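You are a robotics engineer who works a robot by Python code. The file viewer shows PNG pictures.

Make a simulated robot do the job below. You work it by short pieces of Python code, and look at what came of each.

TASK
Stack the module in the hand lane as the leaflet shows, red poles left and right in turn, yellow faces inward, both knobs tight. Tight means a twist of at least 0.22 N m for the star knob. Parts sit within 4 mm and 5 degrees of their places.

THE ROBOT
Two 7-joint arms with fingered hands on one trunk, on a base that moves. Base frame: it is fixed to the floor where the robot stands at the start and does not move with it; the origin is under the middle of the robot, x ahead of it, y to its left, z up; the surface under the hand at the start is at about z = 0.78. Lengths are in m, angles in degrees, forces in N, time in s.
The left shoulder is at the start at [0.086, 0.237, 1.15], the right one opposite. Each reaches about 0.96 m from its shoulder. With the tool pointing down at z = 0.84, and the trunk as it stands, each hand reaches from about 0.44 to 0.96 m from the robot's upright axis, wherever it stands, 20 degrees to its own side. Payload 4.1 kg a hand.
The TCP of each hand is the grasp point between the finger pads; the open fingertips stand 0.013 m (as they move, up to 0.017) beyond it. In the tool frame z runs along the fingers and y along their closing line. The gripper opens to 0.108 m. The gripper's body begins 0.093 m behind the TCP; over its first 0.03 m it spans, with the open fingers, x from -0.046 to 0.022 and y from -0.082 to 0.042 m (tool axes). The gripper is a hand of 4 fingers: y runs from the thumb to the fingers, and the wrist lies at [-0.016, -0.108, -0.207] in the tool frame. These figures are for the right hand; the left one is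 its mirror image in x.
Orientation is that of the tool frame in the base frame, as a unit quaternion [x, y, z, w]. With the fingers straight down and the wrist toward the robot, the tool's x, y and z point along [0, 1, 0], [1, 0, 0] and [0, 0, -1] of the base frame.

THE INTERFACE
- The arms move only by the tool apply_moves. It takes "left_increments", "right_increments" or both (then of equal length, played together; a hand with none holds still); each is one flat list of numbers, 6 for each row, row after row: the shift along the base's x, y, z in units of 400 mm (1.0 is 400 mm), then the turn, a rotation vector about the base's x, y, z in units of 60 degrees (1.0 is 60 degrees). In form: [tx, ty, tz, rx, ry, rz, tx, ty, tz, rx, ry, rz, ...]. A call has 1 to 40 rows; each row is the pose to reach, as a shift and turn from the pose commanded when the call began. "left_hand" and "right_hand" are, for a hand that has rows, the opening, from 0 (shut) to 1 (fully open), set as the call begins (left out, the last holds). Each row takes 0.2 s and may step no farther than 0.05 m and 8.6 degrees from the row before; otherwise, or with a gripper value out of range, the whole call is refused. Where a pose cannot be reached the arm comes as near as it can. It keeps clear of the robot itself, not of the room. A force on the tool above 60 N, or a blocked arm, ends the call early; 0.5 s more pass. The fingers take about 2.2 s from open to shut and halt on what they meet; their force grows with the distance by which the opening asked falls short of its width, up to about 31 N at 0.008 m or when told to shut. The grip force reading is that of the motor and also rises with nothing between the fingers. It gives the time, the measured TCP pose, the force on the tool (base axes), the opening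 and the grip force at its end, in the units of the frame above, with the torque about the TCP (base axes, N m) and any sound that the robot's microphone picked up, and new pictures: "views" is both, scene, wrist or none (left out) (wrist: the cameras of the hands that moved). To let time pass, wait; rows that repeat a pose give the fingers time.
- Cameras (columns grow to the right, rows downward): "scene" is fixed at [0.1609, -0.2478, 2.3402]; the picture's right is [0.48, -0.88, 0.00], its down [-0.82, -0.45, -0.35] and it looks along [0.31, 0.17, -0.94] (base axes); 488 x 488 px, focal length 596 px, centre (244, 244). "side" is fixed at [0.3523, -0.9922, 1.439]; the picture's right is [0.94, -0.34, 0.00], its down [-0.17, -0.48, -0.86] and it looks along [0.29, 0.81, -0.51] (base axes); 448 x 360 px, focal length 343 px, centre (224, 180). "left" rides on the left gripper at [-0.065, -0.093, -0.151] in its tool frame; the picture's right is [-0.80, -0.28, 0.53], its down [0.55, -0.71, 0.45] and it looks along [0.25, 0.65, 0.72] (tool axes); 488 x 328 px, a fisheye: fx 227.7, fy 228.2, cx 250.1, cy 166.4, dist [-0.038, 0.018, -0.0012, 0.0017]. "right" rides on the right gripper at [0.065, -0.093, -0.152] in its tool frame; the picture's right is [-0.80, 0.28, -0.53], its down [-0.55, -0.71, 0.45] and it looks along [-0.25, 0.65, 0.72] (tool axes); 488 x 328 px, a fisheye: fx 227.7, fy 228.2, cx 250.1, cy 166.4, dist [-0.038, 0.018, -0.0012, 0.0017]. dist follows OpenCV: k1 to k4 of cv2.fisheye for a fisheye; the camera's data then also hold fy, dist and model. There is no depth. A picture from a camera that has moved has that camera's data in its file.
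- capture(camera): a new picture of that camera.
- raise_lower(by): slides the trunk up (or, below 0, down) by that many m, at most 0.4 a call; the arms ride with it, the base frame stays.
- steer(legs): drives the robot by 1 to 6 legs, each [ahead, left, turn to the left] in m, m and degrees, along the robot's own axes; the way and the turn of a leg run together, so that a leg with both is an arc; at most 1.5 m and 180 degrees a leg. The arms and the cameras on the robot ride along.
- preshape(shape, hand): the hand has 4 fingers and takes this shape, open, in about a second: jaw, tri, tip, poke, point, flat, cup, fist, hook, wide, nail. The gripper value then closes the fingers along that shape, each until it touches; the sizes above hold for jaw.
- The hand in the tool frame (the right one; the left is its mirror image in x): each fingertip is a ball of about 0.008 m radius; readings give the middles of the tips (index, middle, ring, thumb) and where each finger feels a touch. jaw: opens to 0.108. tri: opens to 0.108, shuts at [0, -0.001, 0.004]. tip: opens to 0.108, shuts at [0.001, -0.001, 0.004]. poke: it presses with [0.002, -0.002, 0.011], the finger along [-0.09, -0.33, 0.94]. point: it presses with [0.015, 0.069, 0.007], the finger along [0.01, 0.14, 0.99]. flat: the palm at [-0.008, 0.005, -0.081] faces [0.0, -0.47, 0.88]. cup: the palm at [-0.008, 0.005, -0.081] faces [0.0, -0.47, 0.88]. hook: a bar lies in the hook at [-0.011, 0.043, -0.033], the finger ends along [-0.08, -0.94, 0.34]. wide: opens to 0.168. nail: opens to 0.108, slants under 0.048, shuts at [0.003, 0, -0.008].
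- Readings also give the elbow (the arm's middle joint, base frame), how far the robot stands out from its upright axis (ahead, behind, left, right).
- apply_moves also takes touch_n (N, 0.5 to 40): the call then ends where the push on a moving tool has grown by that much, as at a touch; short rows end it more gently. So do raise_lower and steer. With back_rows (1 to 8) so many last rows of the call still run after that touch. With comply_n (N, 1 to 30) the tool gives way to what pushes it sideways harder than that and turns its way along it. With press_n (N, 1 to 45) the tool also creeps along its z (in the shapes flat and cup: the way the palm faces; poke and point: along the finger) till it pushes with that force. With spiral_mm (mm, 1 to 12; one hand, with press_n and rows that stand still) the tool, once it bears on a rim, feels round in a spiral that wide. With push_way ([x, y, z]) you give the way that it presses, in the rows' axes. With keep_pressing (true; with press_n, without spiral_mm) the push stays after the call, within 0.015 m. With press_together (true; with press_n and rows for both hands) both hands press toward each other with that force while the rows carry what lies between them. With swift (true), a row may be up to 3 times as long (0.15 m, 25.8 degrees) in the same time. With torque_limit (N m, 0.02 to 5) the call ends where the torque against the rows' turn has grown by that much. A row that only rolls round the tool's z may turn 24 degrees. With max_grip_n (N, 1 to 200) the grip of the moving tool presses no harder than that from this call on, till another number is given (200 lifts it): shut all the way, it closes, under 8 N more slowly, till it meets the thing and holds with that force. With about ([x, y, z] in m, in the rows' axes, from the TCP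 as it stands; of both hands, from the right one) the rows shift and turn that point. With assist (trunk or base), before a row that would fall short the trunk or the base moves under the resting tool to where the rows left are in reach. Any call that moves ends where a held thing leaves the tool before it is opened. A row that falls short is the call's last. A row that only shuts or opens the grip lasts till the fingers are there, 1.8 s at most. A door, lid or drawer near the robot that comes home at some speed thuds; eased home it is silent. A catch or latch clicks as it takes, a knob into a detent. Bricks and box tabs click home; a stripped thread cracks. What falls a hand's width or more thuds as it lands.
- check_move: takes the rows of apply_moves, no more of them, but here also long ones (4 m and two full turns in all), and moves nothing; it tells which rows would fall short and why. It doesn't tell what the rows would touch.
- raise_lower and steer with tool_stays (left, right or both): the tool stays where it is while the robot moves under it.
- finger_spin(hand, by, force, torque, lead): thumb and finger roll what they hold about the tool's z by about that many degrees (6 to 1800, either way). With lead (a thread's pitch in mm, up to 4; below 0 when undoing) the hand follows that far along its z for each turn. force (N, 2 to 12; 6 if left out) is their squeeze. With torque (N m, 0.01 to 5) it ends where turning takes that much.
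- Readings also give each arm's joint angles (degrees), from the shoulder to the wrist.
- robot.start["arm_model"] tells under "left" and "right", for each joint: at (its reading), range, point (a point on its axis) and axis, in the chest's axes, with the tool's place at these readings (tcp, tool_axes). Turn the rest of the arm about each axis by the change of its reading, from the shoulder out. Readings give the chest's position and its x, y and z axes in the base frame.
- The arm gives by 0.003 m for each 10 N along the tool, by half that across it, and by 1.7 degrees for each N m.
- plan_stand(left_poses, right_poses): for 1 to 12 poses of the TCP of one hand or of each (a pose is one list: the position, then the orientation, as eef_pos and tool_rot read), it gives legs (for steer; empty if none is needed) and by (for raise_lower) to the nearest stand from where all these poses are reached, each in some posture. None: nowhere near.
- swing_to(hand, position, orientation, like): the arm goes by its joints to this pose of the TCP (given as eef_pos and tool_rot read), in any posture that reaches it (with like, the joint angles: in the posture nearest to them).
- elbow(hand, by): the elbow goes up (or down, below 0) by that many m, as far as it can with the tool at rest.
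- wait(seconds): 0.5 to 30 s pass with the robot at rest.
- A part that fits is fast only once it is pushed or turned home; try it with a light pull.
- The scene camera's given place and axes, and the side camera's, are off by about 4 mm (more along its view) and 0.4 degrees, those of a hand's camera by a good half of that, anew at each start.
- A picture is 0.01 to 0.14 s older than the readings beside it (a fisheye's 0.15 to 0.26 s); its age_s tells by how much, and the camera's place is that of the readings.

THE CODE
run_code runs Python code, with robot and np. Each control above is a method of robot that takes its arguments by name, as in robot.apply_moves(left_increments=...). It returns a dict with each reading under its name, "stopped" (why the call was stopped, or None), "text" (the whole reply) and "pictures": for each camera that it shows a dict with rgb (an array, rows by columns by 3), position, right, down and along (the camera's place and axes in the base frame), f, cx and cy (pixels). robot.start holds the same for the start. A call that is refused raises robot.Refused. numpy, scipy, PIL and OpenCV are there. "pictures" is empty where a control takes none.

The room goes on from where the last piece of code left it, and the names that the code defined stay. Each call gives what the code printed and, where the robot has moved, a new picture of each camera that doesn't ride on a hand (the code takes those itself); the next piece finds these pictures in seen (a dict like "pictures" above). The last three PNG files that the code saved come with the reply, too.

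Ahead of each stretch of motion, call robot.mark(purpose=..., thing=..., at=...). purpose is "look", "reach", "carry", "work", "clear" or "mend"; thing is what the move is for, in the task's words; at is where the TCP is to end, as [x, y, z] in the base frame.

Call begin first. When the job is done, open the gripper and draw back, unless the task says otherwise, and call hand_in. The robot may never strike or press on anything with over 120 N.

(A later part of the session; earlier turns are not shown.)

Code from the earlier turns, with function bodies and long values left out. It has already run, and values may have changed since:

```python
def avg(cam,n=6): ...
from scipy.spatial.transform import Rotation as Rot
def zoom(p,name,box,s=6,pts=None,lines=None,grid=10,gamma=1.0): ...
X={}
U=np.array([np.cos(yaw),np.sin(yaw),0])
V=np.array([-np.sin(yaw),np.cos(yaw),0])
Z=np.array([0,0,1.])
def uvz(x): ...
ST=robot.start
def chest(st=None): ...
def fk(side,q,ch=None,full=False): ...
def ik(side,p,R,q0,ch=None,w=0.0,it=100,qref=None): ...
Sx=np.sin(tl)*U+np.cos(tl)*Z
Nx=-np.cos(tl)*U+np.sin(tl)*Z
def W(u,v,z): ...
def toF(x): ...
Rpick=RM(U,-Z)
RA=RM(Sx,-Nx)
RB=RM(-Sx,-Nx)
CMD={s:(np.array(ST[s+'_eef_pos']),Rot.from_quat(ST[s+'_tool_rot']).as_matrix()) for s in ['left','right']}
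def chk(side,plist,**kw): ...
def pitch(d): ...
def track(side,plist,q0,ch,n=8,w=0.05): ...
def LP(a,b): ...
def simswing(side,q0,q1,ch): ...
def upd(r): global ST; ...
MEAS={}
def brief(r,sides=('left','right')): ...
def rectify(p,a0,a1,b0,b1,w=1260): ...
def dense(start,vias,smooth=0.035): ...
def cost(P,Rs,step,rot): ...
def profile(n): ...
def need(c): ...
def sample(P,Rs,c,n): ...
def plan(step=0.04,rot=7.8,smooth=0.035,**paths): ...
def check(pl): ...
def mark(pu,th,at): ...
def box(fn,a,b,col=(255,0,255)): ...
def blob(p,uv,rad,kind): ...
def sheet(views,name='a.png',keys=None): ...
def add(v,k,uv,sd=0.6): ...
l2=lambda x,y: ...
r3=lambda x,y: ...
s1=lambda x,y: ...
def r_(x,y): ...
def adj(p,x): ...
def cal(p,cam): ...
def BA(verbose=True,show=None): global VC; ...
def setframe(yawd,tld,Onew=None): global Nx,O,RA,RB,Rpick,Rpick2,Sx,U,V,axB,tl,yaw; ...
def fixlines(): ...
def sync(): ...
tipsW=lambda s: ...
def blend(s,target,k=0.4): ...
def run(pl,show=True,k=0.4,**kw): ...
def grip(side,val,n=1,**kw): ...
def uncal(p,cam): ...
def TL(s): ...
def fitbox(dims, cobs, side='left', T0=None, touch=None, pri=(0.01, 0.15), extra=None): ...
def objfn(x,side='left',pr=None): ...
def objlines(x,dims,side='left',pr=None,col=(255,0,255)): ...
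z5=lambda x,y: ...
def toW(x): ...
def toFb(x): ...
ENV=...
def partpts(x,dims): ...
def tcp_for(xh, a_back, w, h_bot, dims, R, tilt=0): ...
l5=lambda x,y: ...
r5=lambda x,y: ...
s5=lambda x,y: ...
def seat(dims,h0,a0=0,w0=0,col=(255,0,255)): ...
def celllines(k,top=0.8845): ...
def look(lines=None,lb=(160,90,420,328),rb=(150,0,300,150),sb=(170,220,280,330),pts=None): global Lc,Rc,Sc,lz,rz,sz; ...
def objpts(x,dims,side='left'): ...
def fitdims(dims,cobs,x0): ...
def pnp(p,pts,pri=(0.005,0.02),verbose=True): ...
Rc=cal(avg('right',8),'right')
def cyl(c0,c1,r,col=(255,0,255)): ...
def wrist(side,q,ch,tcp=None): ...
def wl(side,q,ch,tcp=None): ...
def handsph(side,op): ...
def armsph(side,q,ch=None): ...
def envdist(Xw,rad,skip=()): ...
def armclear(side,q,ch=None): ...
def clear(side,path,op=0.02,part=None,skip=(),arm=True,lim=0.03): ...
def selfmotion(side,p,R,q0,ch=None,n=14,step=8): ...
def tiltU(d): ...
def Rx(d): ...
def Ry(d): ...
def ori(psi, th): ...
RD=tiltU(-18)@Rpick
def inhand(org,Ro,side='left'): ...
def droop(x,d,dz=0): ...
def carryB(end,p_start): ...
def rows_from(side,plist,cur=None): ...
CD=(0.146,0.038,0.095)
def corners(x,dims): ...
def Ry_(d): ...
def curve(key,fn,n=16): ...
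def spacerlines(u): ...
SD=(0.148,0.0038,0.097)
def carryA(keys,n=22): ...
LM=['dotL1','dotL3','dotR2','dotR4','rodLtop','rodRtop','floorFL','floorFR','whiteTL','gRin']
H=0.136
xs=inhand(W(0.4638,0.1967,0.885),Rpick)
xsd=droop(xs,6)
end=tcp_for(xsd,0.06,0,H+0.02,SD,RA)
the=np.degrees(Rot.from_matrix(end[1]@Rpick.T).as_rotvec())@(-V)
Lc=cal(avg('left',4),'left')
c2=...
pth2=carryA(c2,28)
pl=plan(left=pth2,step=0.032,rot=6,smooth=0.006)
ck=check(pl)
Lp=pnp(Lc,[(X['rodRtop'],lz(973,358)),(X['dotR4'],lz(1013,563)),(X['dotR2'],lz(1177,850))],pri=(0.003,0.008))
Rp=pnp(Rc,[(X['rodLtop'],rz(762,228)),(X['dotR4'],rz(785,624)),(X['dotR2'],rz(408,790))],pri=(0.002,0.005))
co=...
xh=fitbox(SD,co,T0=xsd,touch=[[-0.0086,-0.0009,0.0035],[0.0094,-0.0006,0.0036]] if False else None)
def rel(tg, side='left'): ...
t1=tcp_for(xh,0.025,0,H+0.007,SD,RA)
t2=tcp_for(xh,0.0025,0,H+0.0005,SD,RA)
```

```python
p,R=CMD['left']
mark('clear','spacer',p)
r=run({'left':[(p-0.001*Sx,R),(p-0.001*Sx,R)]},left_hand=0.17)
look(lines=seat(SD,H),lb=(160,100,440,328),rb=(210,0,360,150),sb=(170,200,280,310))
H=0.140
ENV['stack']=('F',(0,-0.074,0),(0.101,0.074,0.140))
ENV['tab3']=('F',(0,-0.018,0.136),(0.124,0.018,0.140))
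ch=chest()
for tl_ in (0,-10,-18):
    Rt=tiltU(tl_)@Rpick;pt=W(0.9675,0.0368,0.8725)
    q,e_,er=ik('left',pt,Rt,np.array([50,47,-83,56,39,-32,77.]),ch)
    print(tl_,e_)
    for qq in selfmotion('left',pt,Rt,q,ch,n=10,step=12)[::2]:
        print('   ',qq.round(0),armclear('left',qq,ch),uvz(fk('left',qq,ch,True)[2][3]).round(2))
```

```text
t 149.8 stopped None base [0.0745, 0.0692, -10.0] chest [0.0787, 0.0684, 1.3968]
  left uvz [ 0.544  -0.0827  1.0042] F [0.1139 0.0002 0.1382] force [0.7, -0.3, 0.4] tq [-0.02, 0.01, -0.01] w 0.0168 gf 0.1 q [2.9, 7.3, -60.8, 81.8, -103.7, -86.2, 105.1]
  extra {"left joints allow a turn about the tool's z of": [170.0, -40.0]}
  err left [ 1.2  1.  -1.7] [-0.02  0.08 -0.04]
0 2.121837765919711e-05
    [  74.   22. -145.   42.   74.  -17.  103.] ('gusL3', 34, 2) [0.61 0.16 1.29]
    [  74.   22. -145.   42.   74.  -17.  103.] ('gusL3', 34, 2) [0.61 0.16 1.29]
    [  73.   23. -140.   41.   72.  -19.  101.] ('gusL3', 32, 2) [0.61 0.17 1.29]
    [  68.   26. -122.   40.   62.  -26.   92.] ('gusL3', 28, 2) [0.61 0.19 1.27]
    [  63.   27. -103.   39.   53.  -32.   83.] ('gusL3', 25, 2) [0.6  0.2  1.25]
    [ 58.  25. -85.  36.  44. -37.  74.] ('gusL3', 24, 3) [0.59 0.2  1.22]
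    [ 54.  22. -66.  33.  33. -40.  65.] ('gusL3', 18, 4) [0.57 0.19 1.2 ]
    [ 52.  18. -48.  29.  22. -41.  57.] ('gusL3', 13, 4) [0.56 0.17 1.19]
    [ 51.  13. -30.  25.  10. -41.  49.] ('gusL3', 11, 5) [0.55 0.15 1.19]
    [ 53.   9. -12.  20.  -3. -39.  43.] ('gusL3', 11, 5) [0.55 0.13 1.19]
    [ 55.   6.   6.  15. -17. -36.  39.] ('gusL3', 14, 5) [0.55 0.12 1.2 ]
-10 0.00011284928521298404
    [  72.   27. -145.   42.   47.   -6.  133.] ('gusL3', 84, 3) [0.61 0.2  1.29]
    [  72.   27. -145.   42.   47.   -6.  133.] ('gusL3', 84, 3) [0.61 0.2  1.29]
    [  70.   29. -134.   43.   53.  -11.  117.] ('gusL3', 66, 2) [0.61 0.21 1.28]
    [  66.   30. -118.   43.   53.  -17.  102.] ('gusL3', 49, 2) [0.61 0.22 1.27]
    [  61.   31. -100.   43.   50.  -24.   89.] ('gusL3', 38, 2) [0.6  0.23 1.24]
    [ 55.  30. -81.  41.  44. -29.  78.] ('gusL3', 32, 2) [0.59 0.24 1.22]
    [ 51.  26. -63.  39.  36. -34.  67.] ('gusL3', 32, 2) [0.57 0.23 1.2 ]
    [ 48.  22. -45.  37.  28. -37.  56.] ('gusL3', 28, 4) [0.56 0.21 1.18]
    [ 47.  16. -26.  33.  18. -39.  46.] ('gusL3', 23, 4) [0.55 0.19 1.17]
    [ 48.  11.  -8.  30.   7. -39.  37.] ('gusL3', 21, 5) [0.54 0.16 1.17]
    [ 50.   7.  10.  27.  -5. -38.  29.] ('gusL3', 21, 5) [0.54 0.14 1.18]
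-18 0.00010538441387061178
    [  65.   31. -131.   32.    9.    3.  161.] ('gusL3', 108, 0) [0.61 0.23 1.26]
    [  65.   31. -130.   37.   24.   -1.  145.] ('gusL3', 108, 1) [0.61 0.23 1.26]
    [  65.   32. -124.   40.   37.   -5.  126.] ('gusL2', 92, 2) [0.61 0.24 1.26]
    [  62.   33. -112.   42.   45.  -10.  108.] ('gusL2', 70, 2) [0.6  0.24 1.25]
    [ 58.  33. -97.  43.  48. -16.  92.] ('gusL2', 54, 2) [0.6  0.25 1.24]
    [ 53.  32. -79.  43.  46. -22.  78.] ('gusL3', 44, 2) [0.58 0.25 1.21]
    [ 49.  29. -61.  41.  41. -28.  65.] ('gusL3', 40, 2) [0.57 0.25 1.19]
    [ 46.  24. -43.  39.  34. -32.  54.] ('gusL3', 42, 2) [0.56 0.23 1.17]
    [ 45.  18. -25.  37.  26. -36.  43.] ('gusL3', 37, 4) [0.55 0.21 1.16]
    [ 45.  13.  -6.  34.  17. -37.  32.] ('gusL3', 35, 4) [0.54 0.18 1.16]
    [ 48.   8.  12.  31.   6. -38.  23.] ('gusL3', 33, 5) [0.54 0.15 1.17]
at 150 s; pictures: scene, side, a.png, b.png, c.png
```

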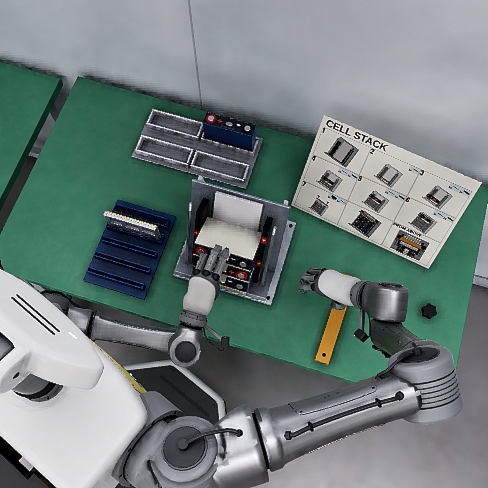

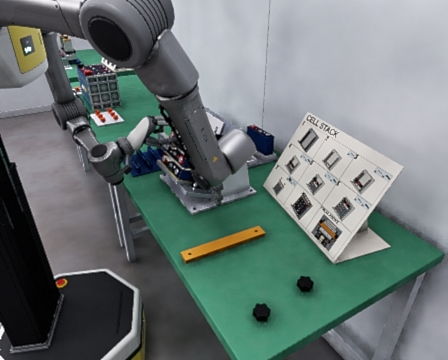

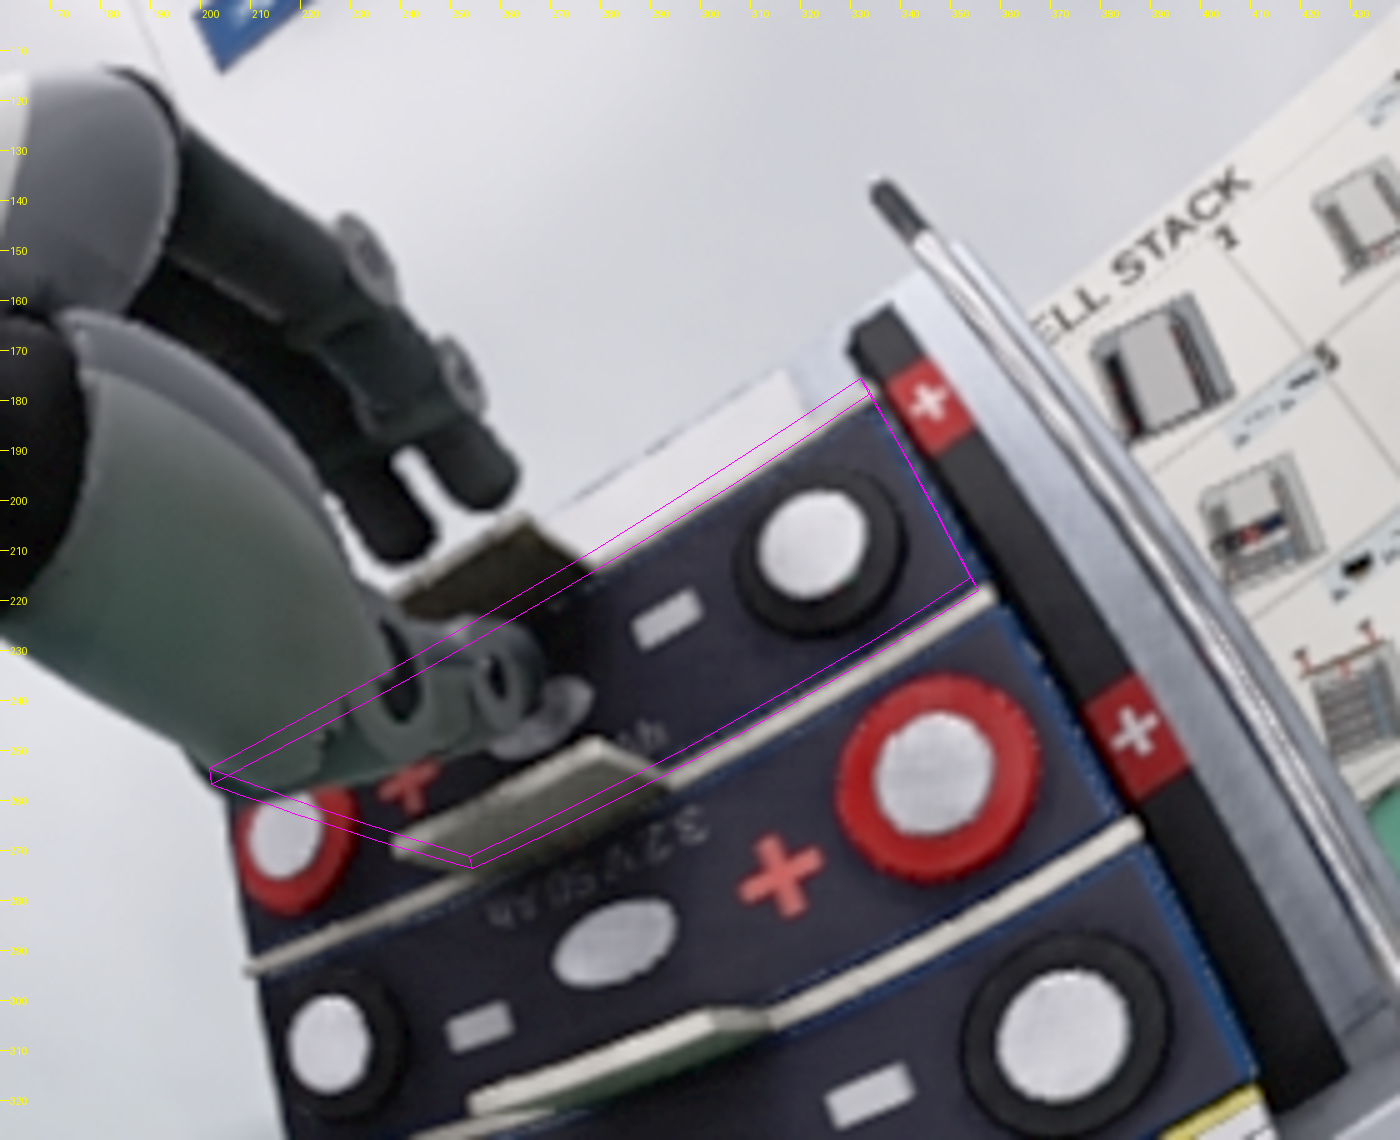

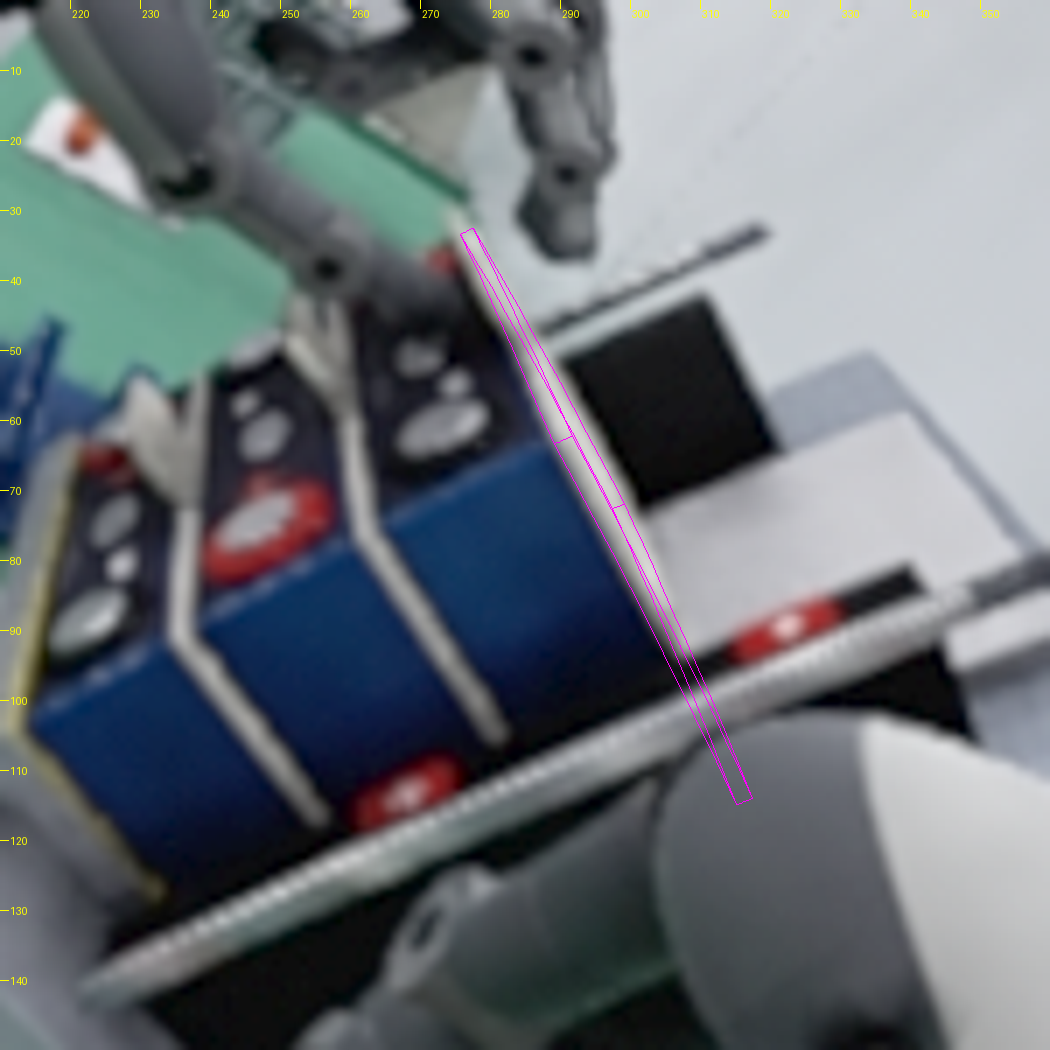

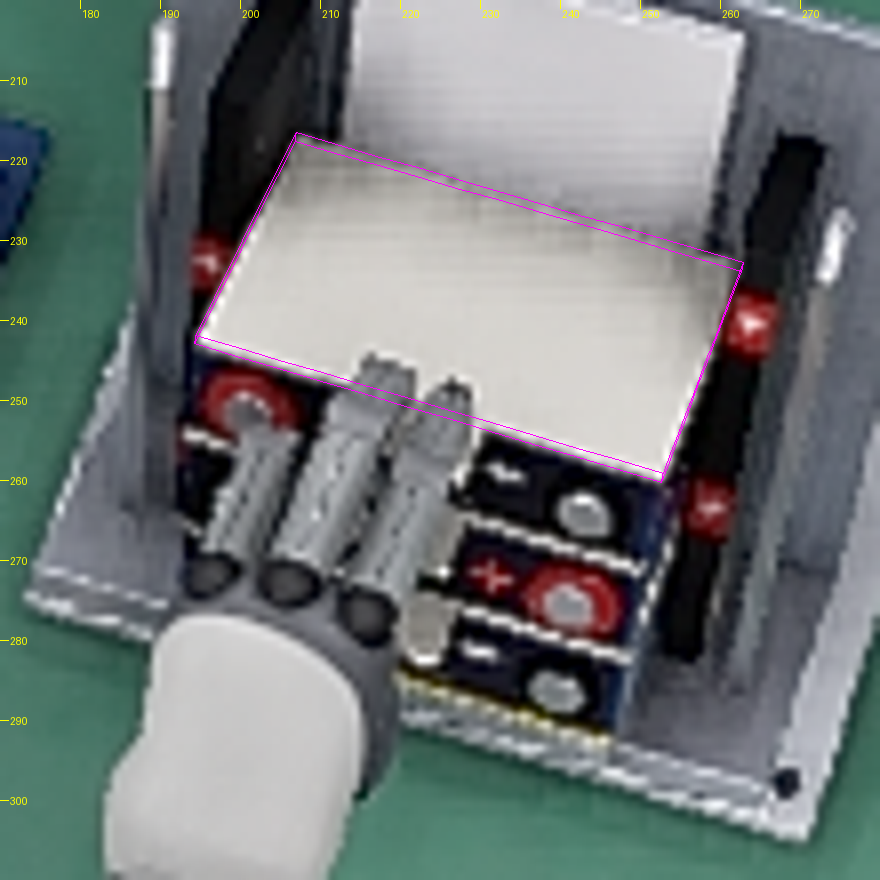

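```python
p0,Rr=MEAS['left'];th0=np.degrees(Rot.from_matrix(Rr@Rpick.T).as_rotvec())@(-V)
ret=[(p0+0.0015*Sx+0.012*Nx,Rr),(p0+0.003*Sx+0.032*Nx,Rr)]
c=[[*uvz(ret[-1][0]),th0,0],[0.505,0.02,1.02,65,0],[0.535,0.15,1.005,52,0],[0.66,0.195,0.99,35,0],[0.83,0.17,0.99,13,-8],[0.94,0.085,0.972,2,-16],[0.9675,0.05,0.93,0,-18]]
pth=curve(c,lambda k:(W(*k[:3]),tiltU(k[4])@pitch(k[3])@Rpick),24)
tgB=(W(0.9675,0.0368,0.8725),RD)
print(np.degrees(Rot.from_matrix(RD@(tiltU(-18)@Rpick).T).as_rotvec()))
print(clear('left',ret+pth+[tgB],op=0.065,lim=0.05,skip=('tab2','tab3','stack')))
tr=track('left',(ret+pth)[1::2]+[tgB],ST['left_joint angles'],chest(),n=3)
for t in tr: print('  ',t,armclear('left',t[0]))
print(chk('left',ret+pth+[tgB]))
```

```text
[0. 0. 0.]
{'hand-tray': (48.2, 1.0), 'hand-wall': (34.7, 0.94), 'hand-B': (5.6, 1.0), 'hand-tab': (27.0, 0.0), 'arm-gusL2': (45.0, 1.0), 'arm-gusL3': (38.9, 1.0), 'q_end': [46.0, 25.0, -47.0, 40.0, 36.0, -31.0, 56.0], 'minmargin': 24}
   (array([   0.,    7.,  -62.,   86., -106.,  -86.,  102.]), 29, np.float64(0.0), array([0.26, 0.26, 1.01])) ('table', 114, 2)
   (array([  -4.,   13.,  -62.,   94., -105.,  -84.,  102.]), 30, np.float64(0.0), array([0.24, 0.31, 1.02])) ('table', 127, 2)
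   (array([  -9.,   20.,  -60.,  102., -102.,  -82.,  101.]), 31, np.float64(0.0), array([0.23, 0.36, 1.03])) ('table', 138, 2)
   (array([-14.,  29., -57., 111., -95., -79., 103.]), 33, np.float64(0.0), array([0.22, 0.43, 1.06])) ('table', 155, 2)
   (array([-18.,  37., -52., 117., -85., -75., 104.]), 27, np.float64(0.0), array([0.22, 0.48, 1.09])) ('rack', 164, 2)
   (array([-16.,  42., -47., 120., -69., -70., 100.]), 24, np.float64(0.0), array([0.24, 0.5 , 1.11])) ('rack', 160, 2)
   (array([ -9.,  46., -41., 120., -48., -66.,  92.]), 24, np.float64(0.0), array([0.3 , 0.51, 1.12])) ('rack', 175, 2)
   (array([  4.,  49., -38., 115., -20., -65.,  84.]), 25, np.float64(0.0), array([0.38, 0.49, 1.13])) ('E1', 156, 2)
   (array([ 17.,  50., -37., 104.,   4., -60.,  78.]), 32, np.float64(0.0), array([0.45, 0.46, 1.16])) ('back', 130, 2)
   (array([ 29.,  46., -39.,  89.,  20., -55.,  72.]), 44, np.float64(0.0), array([0.51, 0.41, 1.17])) ('back', 100, 2)
   (array([ 38.,  40., -42.,  74.,  29., -50.,  66.]), 59, np.float64(0.0), array([0.55, 0.35, 1.18])) ('gusL3', 85, 2)
   (array([ 42.,  36., -44.,  64.,  33., -46.,  63.]), 59, np.float64(0.0), array([0.56, 0.32, 1.19])) ('gusL3', 75, 2)
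   (array([ 44.,  32., -45.,  56.,  35., -41.,  60.]), 54, np.float64(0.0), array([0.56, 0.29, 1.19])) ('gusL3', 60, 2)
   (array([ 47.,  25., -48.,  40.,  36., -31.,  57.]), 38, np.float64(0.0), array([0.56, 0.24, 1.18])) ('gusL3', 40, 2)
every row is in reach
left fingertips at the last pose, as now bent (base frame): [[0.961, 0.213, 0.871], [0.958, 0.23, 0.866], [0.927, 0.262, 0.921], [0.925, 0.216, 0.868]]
at 150 s; pictures: scene, side
```

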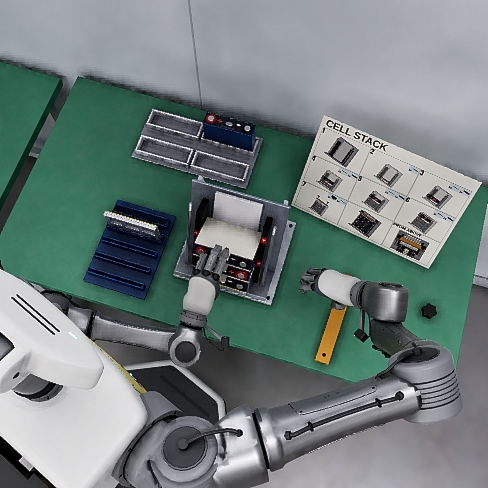

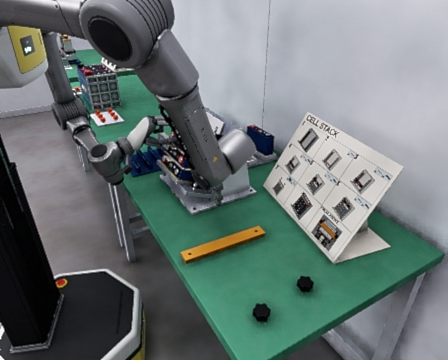

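```python
xhB=np.r_[RD.T@(W(0.9655,0.0368,0.8835)-tgB[0]),Rot.from_matrix(RD.T@Rpick).as_rotvec()];print(xhB)
xdB=droop(xhB,-2)
endB=tcp_for(xdB,0.065,0,H+0.018,CD,RB);print(toF(endB[0]),uvz(endB[0]))
lift=[(tgB[0]+0.05*Z,RD),(tgB[0]+0.11*Z-0.008*U,RD)]
pb=lift+carryB(endB,lift[-1][0])
for q0_ in ([47,25,-48,40,36,-31,57.],[52,31,-72,43,44,-25,72.]):
    tr=track('left',pb[::2]+[pb[-1]],q0_,chest(),n=3)
    for t in tr: print('  ',t,armclear('left',t[0]))
    print()
print(chk('left',(ret+pth)[1::2]+[tgB]+pb[::2]+[pb[-1]]))
```

```text
[-0.0034 -0.002  -0.0105  0.      0.3142 -0.    ]
[ 0.1489 -0.      0.1754] [ 0.5277 -0.0829  1.0526]
   (array([ 45.,  31., -46.,  53.,  34., -40.,  61.]), 43, np.float64(0.0), array([0.56, 0.27, 1.19])) ('gusL3', 58, 2)
   (array([ 46.,  38., -43.,  70.,  36., -52.,  63.]), 56, np.float64(0.0), array([0.57, 0.32, 1.21])) ('gusL3', 124, 2)
   (array([ 48.,  43., -43.,  77.,  43., -56.,  58.]), 59, np.float64(0.0), array([0.58, 0.34, 1.24])) ('wall', 150, 0)
   (array([ 49.,  47., -42.,  85.,  50., -59.,  52.]), 56, np.float64(0.0), array([0.59, 0.36, 1.26])) ('wall', 163, 0)
   (array([ 46.,  54., -39., 101.,  59., -62.,  47.]), 43, np.float64(0.0), array([0.57, 0.41, 1.28])) ('wall', 211, 0)
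   (array([ 47.,  57., -39., 105.,  73., -62.,  31.]), 39, np.float64(0.0), array([0.57, 0.42, 1.29])) ('wall', 220, 0)
   (array([ 54.,  54., -40.,  99.,  91., -70.,   6.]), 41, np.float64(0.0), array([0.6 , 0.38, 1.31])) ('wall', 197, 0)
   (array([ 61.,  48., -44.,  92., 101., -82., -13.]), 33, np.float64(0.0), array([0.62, 0.33, 1.32])) ('wall', 186, 0)
   (array([ 70.,  40., -51.,  89., 105., -94., -27.]), 21, np.float64(0.0), array([0.63, 0.26, 1.35])) ('wall', 216, 0)
   (array([ 76.,  35., -61.,  96., 105., -99., -34.]), 16, np.float64(0.0), array([0.64, 0.21, 1.37])) ('rodL', 280, 11)
   (array([ 83.,  31., -74., 110.,  97., -98., -35.]), 16, np.float64(0.0), array([0.63, 0.17, 1.4 ])) ('rodR', 283, 0)
   (array([ 88.,  27., -85., 119.,  88., -96., -30.]), 18, np.float64(0.0), array([0.62, 0.14, 1.42])) ('rodR', 279, 0)
   (array([ 92.,  23., -95., 124.,  80., -95., -24.]), 20, np.float64(0.0), array([0.61, 0.1 , 1.43])) ('rodR', 278, 0)
   (array([  90.,   14., -108.,  121.,   68.,  -93.,  -14.]), 20, np.float64(0.0), array([0.59, 0.06, 1.39])) ('tab3', 221, 0)
   (array([  92.,   14., -109.,  121.,   69.,  -91.,  -14.]), 23, np.float64(0.0), array([0.59, 0.05, 1.41])) ('tab3', 222, 0)

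   (array([ 52.,  37., -70.,  55.,  41., -32.,  77.]), 46, np.float64(0.0), array([0.59, 0.29, 1.23])) ('gusL3', 50, 2)
   (array([ 55.,  47., -68.,  72.,  43., -42.,  79.]), 60, np.float64(0.0), array([0.6 , 0.34, 1.27])) ('gusL3', 115, 2)
   (array([ 58.,  52., -68.,  79.,  50., -44.,  72.]), 65, np.float64(0.0), array([0.61, 0.36, 1.31])) ('wall', 152, 0)
   (array([ 61.,  57., -67.,  86.,  58., -45.,  65.]), 58, np.float64(0.0), array([0.6 , 0.38, 1.34])) ('wall', 158, 0)
   (array([ 61.,  65., -67., 102.,  65., -45.,  57.]), 42, np.float64(0.0), array([0.59, 0.42, 1.37])) ('wall', 210, 0)
   (array([ 64.,  68., -67., 106.,  81., -44.,  36.]), 38, np.float64(0.0), array([0.59, 0.43, 1.39])) ('wall', 219, 0)
   (array([ 68.,  63., -64.,  99., 104., -54.,   4.]), 40, np.float64(0.0), array([0.61, 0.4 , 1.4 ])) ('wall', 196, 0)
   (array([ 72.,  54., -62.,  92., 113., -69., -17.]), 46, np.float64(0.0), array([0.62, 0.34, 1.39])) ('wall', 189, 0)
   (array([ 78.,  44., -66.,  89., 114., -84., -31.]), 31, np.float64(0.0), array([0.64, 0.27, 1.4 ])) ('wall', 220, 0)
   (array([ 84.,  38., -72.,  96., 111., -90., -37.]), 25, np.float64(0.0), array([0.64, 0.21, 1.42])) ('wall', 299, 0)
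   (array([ 89.,  32., -81., 110., 101., -91., -36.]), 24, np.float64(0.0), array([0.63, 0.17, 1.44])) ('rodR', 282, 0)
   (array([ 93.,  27., -90., 119.,  90., -90., -30.]), 25, np.float64(0.0), array([0.62, 0.13, 1.45])) ('rodR', 279, 0)
   (array([ 96.,  22., -98., 124.,  81., -90., -23.]), 20, np.float64(0.0), array([0.61, 0.09, 1.46])) ('rodR', 283, 0)
   (array([  93.,   13., -110.,  121.,   70.,  -90.,  -13.]), 20, np.float64(0.0), array([0.59, 0.05, 1.41])) ('tab3', 222, 0)
   (array([  94.,   13., -111.,  121.,   70.,  -88.,  -13.]), 23, np.float64(0.0), array([0.59, 0.05, 1.42])) ('tab3', 220, 0)

every row is in reach
left fingertips at the last pose, as now bent (base frame): [[0.526, 0.028, 1.036], [0.535, 0.012, 1.034], [0.501, -0.032, 1.079], [0.544, 0.022, 1.067]]
at 150 s; pictures: scene, side
```

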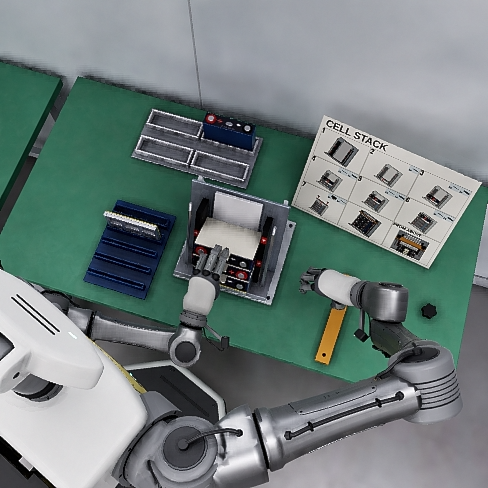

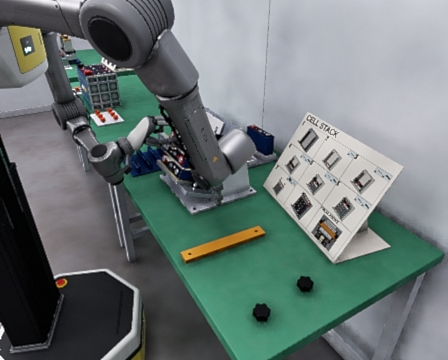

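```python
CMD['left']=MEAS['left'] if False else CMD['left']
mark('clear','spacer',ret[-1][0])
r=run(plan(left=ret,step=0.018,smooth=0.005))
mark('reach','cell',pth[-1][0])
pl=plan(left=pth,smooth=0.008);ck=check(pl);print(len(pl['left']),ck);assert 'every row' in ck
r=run(pl,left_hand=0.6)
print(armclear('left',ST['left_joint angles']))
look(lines=celllines('B'),lb=(150,90,410,328),sb=(170,70,290,190),rb=(210,0,360,150))
zoom(Rc,'b.png',(210,0,360,150),7,gamma=0.6,lines=seat(SD,0.136))
```

```text
t 150.5 stopped None base [0.0745, 0.0691, -10.0] chest [0.0781, 0.068, 1.3963]
  left uvz [ 0.5143 -0.0831  1.0199] F [ 0.1475 -0.0003  0.14  ] force [0.0, 0.6, 0.0] tq [0.0, 0.01, 0.02] w 0.017 gf 0.0 q [0.8, 6.9, -62.6, 85.6, -105.2, -87.0, 101.7]
  extra {"left joints allow a turn about the tool's z of": [170.0, -40.0]}
  err left [-1.8 -0.8 -0.4] [ 0.  0. -0.]
21 every row is in reach
t 155.9 stopped None base [0.0745, 0.0691, -10.0] chest [0.0812, 0.0699, 1.3966]
  left uvz [0.9679 0.05   0.9304] F [-0.3021  0.1329  0.2483] force [-0.4, 0.1, 0.6] tq [0.02, 0.0, 0.0] w 0.0627 gf 0.1 q [44.2, 34.2, -47.5, 58.5, 34.2, -41.4, 63.4]
  extra {"left joints allow a turn about the tool's z of": [20.0, -60.0]}
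  err left [0.4 0.1 0.4] [0.18 0.1  0.01]
('gusL3', 65, 2)
at 156 s; pictures: scene, side, a.png, c.png, b.png
```

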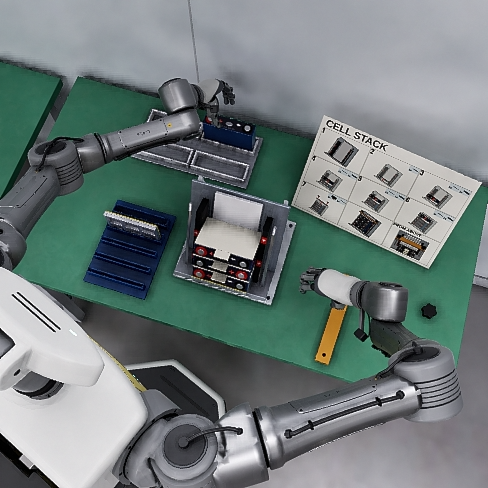

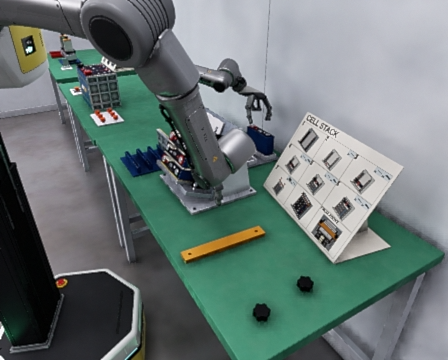

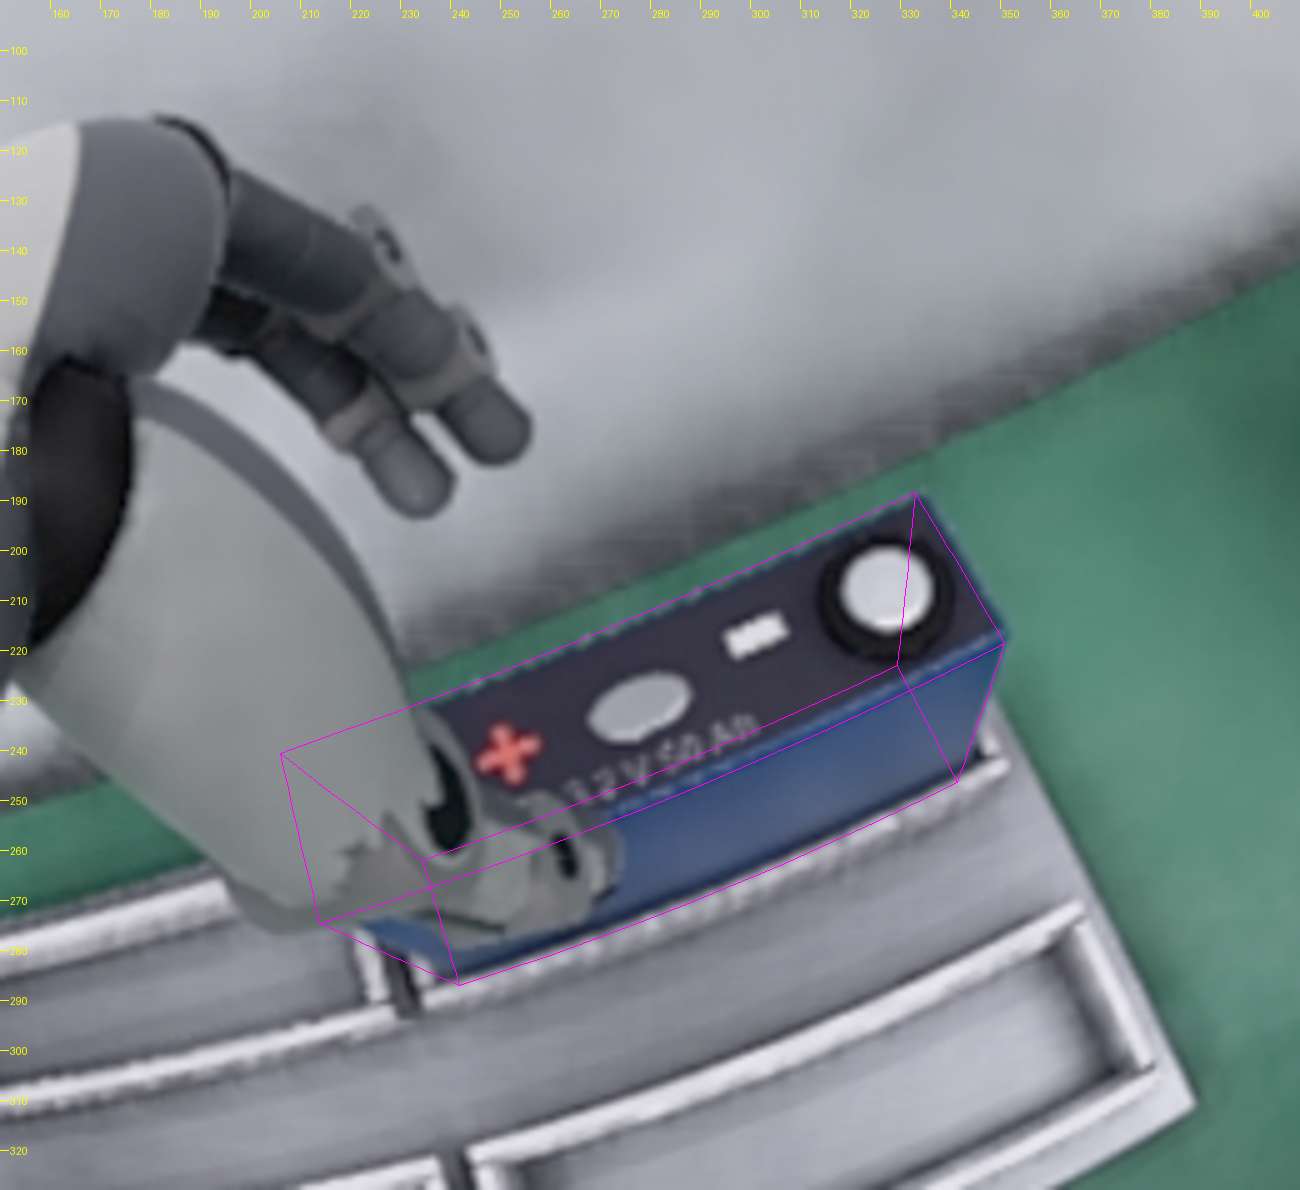

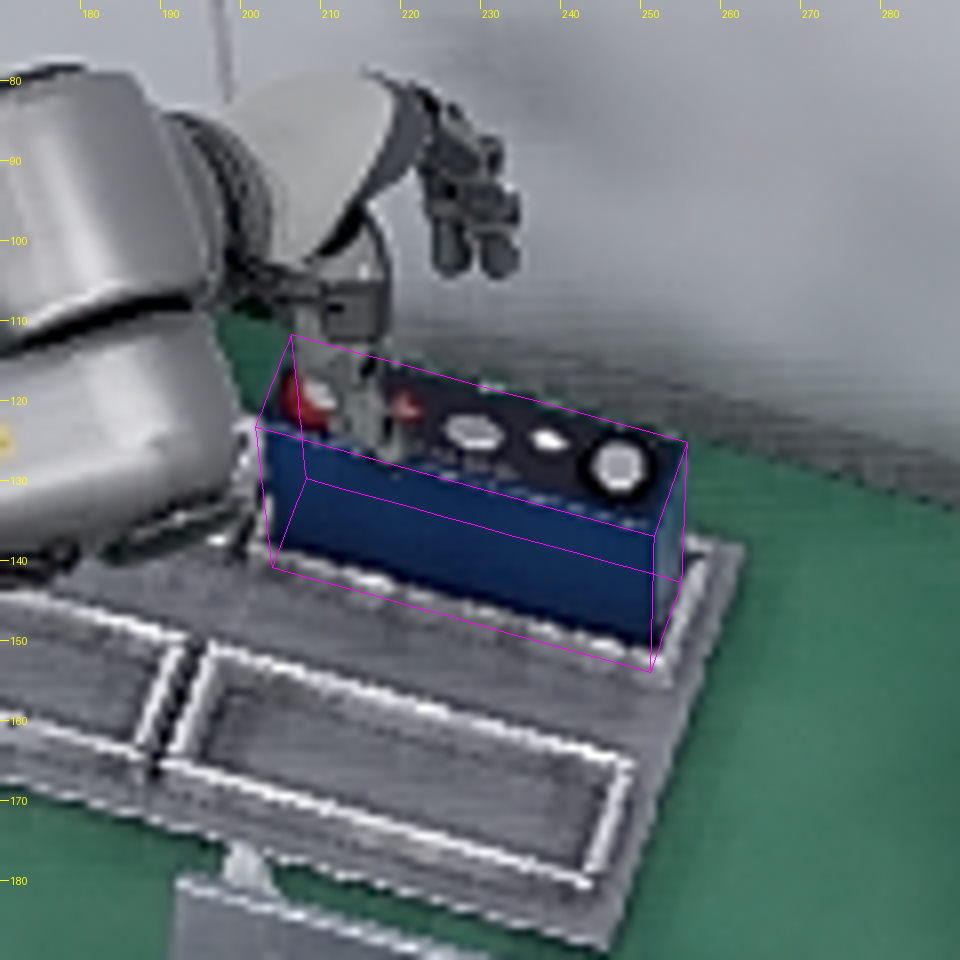

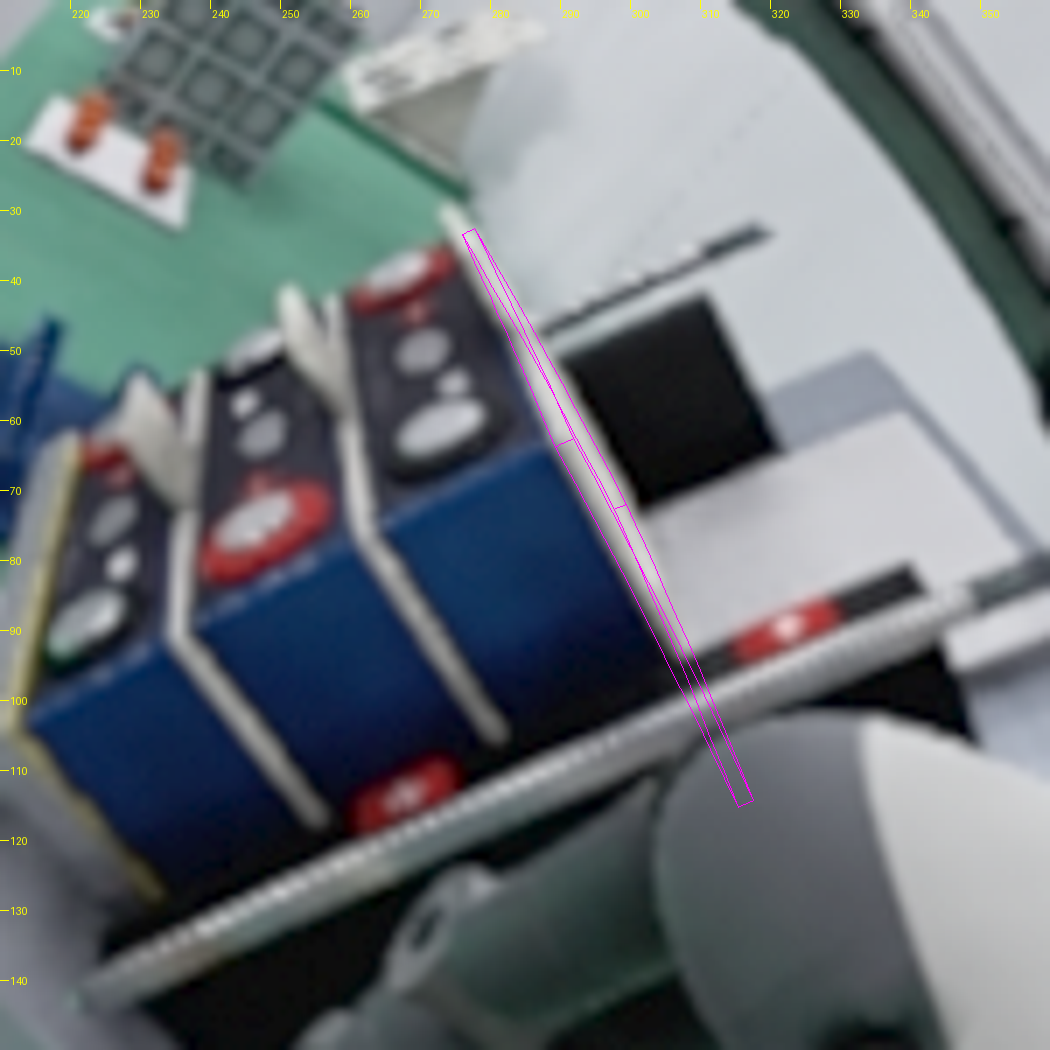

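```python
tgB=(W(0.9685,0.0372,0.8720),RD)
mark('reach','cell',tgB[0])
r=run(plan(left=[tgB],step=0.025))
print(armclear('left',ST['left_joint angles']),[uvz(t).round(4) for t in tipsW('left')])
Lc=cal(avg('left',4),'left');zoom(Lc,'a.png',(150,90,410,328),5,gamma=0.6,lines=box(W,(0.9665-0.019,0.036-0.073,0.7885),(0.9665+0.019,0.036+0.073,0.8835)))
```

```text
t 157.3 stopped None base [0.0745, 0.0692, -10.0] chest [0.0812, 0.0698, 1.3962]
  left uvz [0.9686 0.0386 0.8708] F [-0.3276  0.1215  0.1944] force [0.3, -0.5, 0.8] tq [-0.01, 0.0, 0.01] w 0.0627 gf 0.0 q [46.0, 27.0, -50.5, 43.1, 35.6, -31.7, 60.5]
  extra {"left joints allow a turn about the tool's z of": [10.0, -40.0]}
  err left [-0.2  1.4 -1.2] [0.1  0.02 0.02]
('gusL3', 39, 2) [array([1.0089, 0.0271, 0.87  ]), array([1.0084, 0.0451, 0.8642]), array([0.9608, 0.0826, 0.9186]), array([0.9287, 0.0407, 0.8664])]
at 157 s; pictures: scene, side, a.png
```

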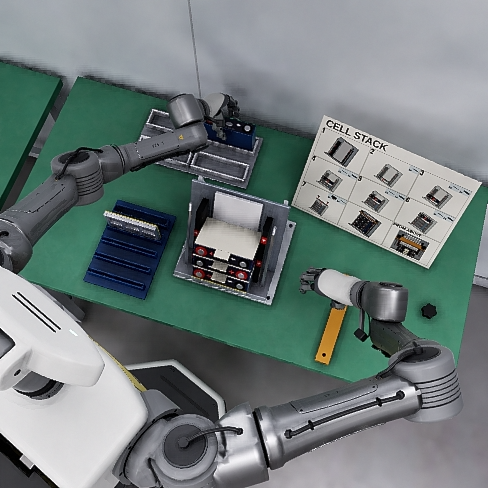

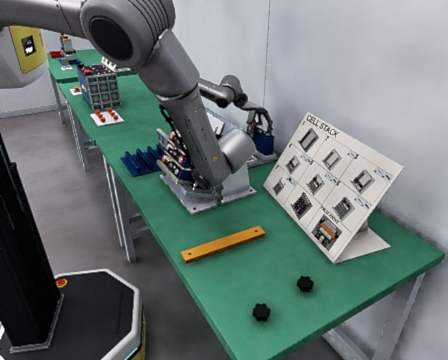

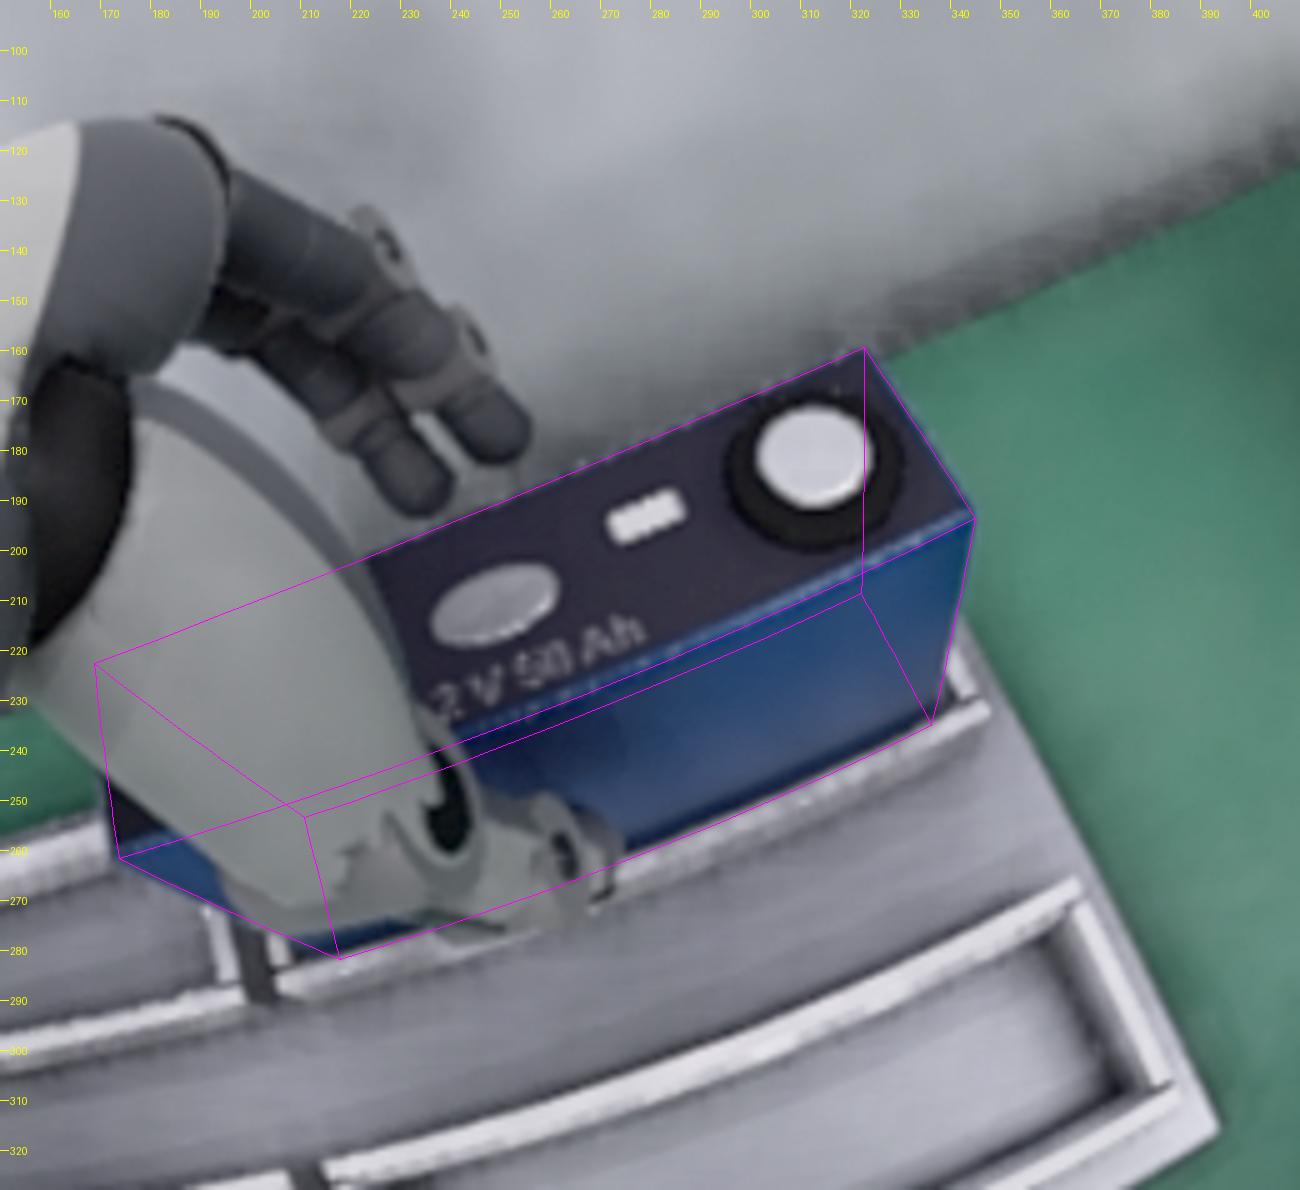

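```python
p,R=CMD['left']
mark('carry','cell',endB[0])
r=run({'left':[(p+0.0022*Z,R),(p+0.0022*Z,R)]},left_hand=0.0)
print(r.get('left_touch'),[uvz(t).round(4) for t in tipsW('left')])
Lc=cal(avg('left',4),'left');zoom(Lc,'a.png',(150,90,410,328),5,gamma=0.6,lines=box(W,(0.9665-0.019,0.036-0.073,0.7885),(0.9665+0.019,0.036+0.073,0.8835)))
```

```text
t 158.1 stopped None base [0.0745, 0.0691, -10.0] chest [0.0811, 0.0698, 1.3962]
  left uvz [0.9698 0.0379 0.8738] F [-0.3274  0.1208  0.1976] force [0.4, -0.6, 0.3] tq [0.0, 0.0, 0.03] w 0.0479 gf 0.0 q [45.8, 27.4, -50.1, 43.9, 35.4, -31.9, 60.8]
  extra {'left_touch': [None, None, None, [0.0032, -0.0239, 0.0036]], "left joints allow a turn about the tool's z of": [10.0, -40.0]}
  err left [1.2 0.4 0.1] [-0.2   0.08  0.09]
[None, None, None, [0.0032, -0.0239, 0.0036]] [array([1.001 , 0.027 , 0.8734]), array([0.9994, 0.0452, 0.8672]), array([0.962 , 0.082 , 0.9214]), array([0.9376, 0.0403, 0.8698])]
at 159 s; pictures: scene, side, a.png
```

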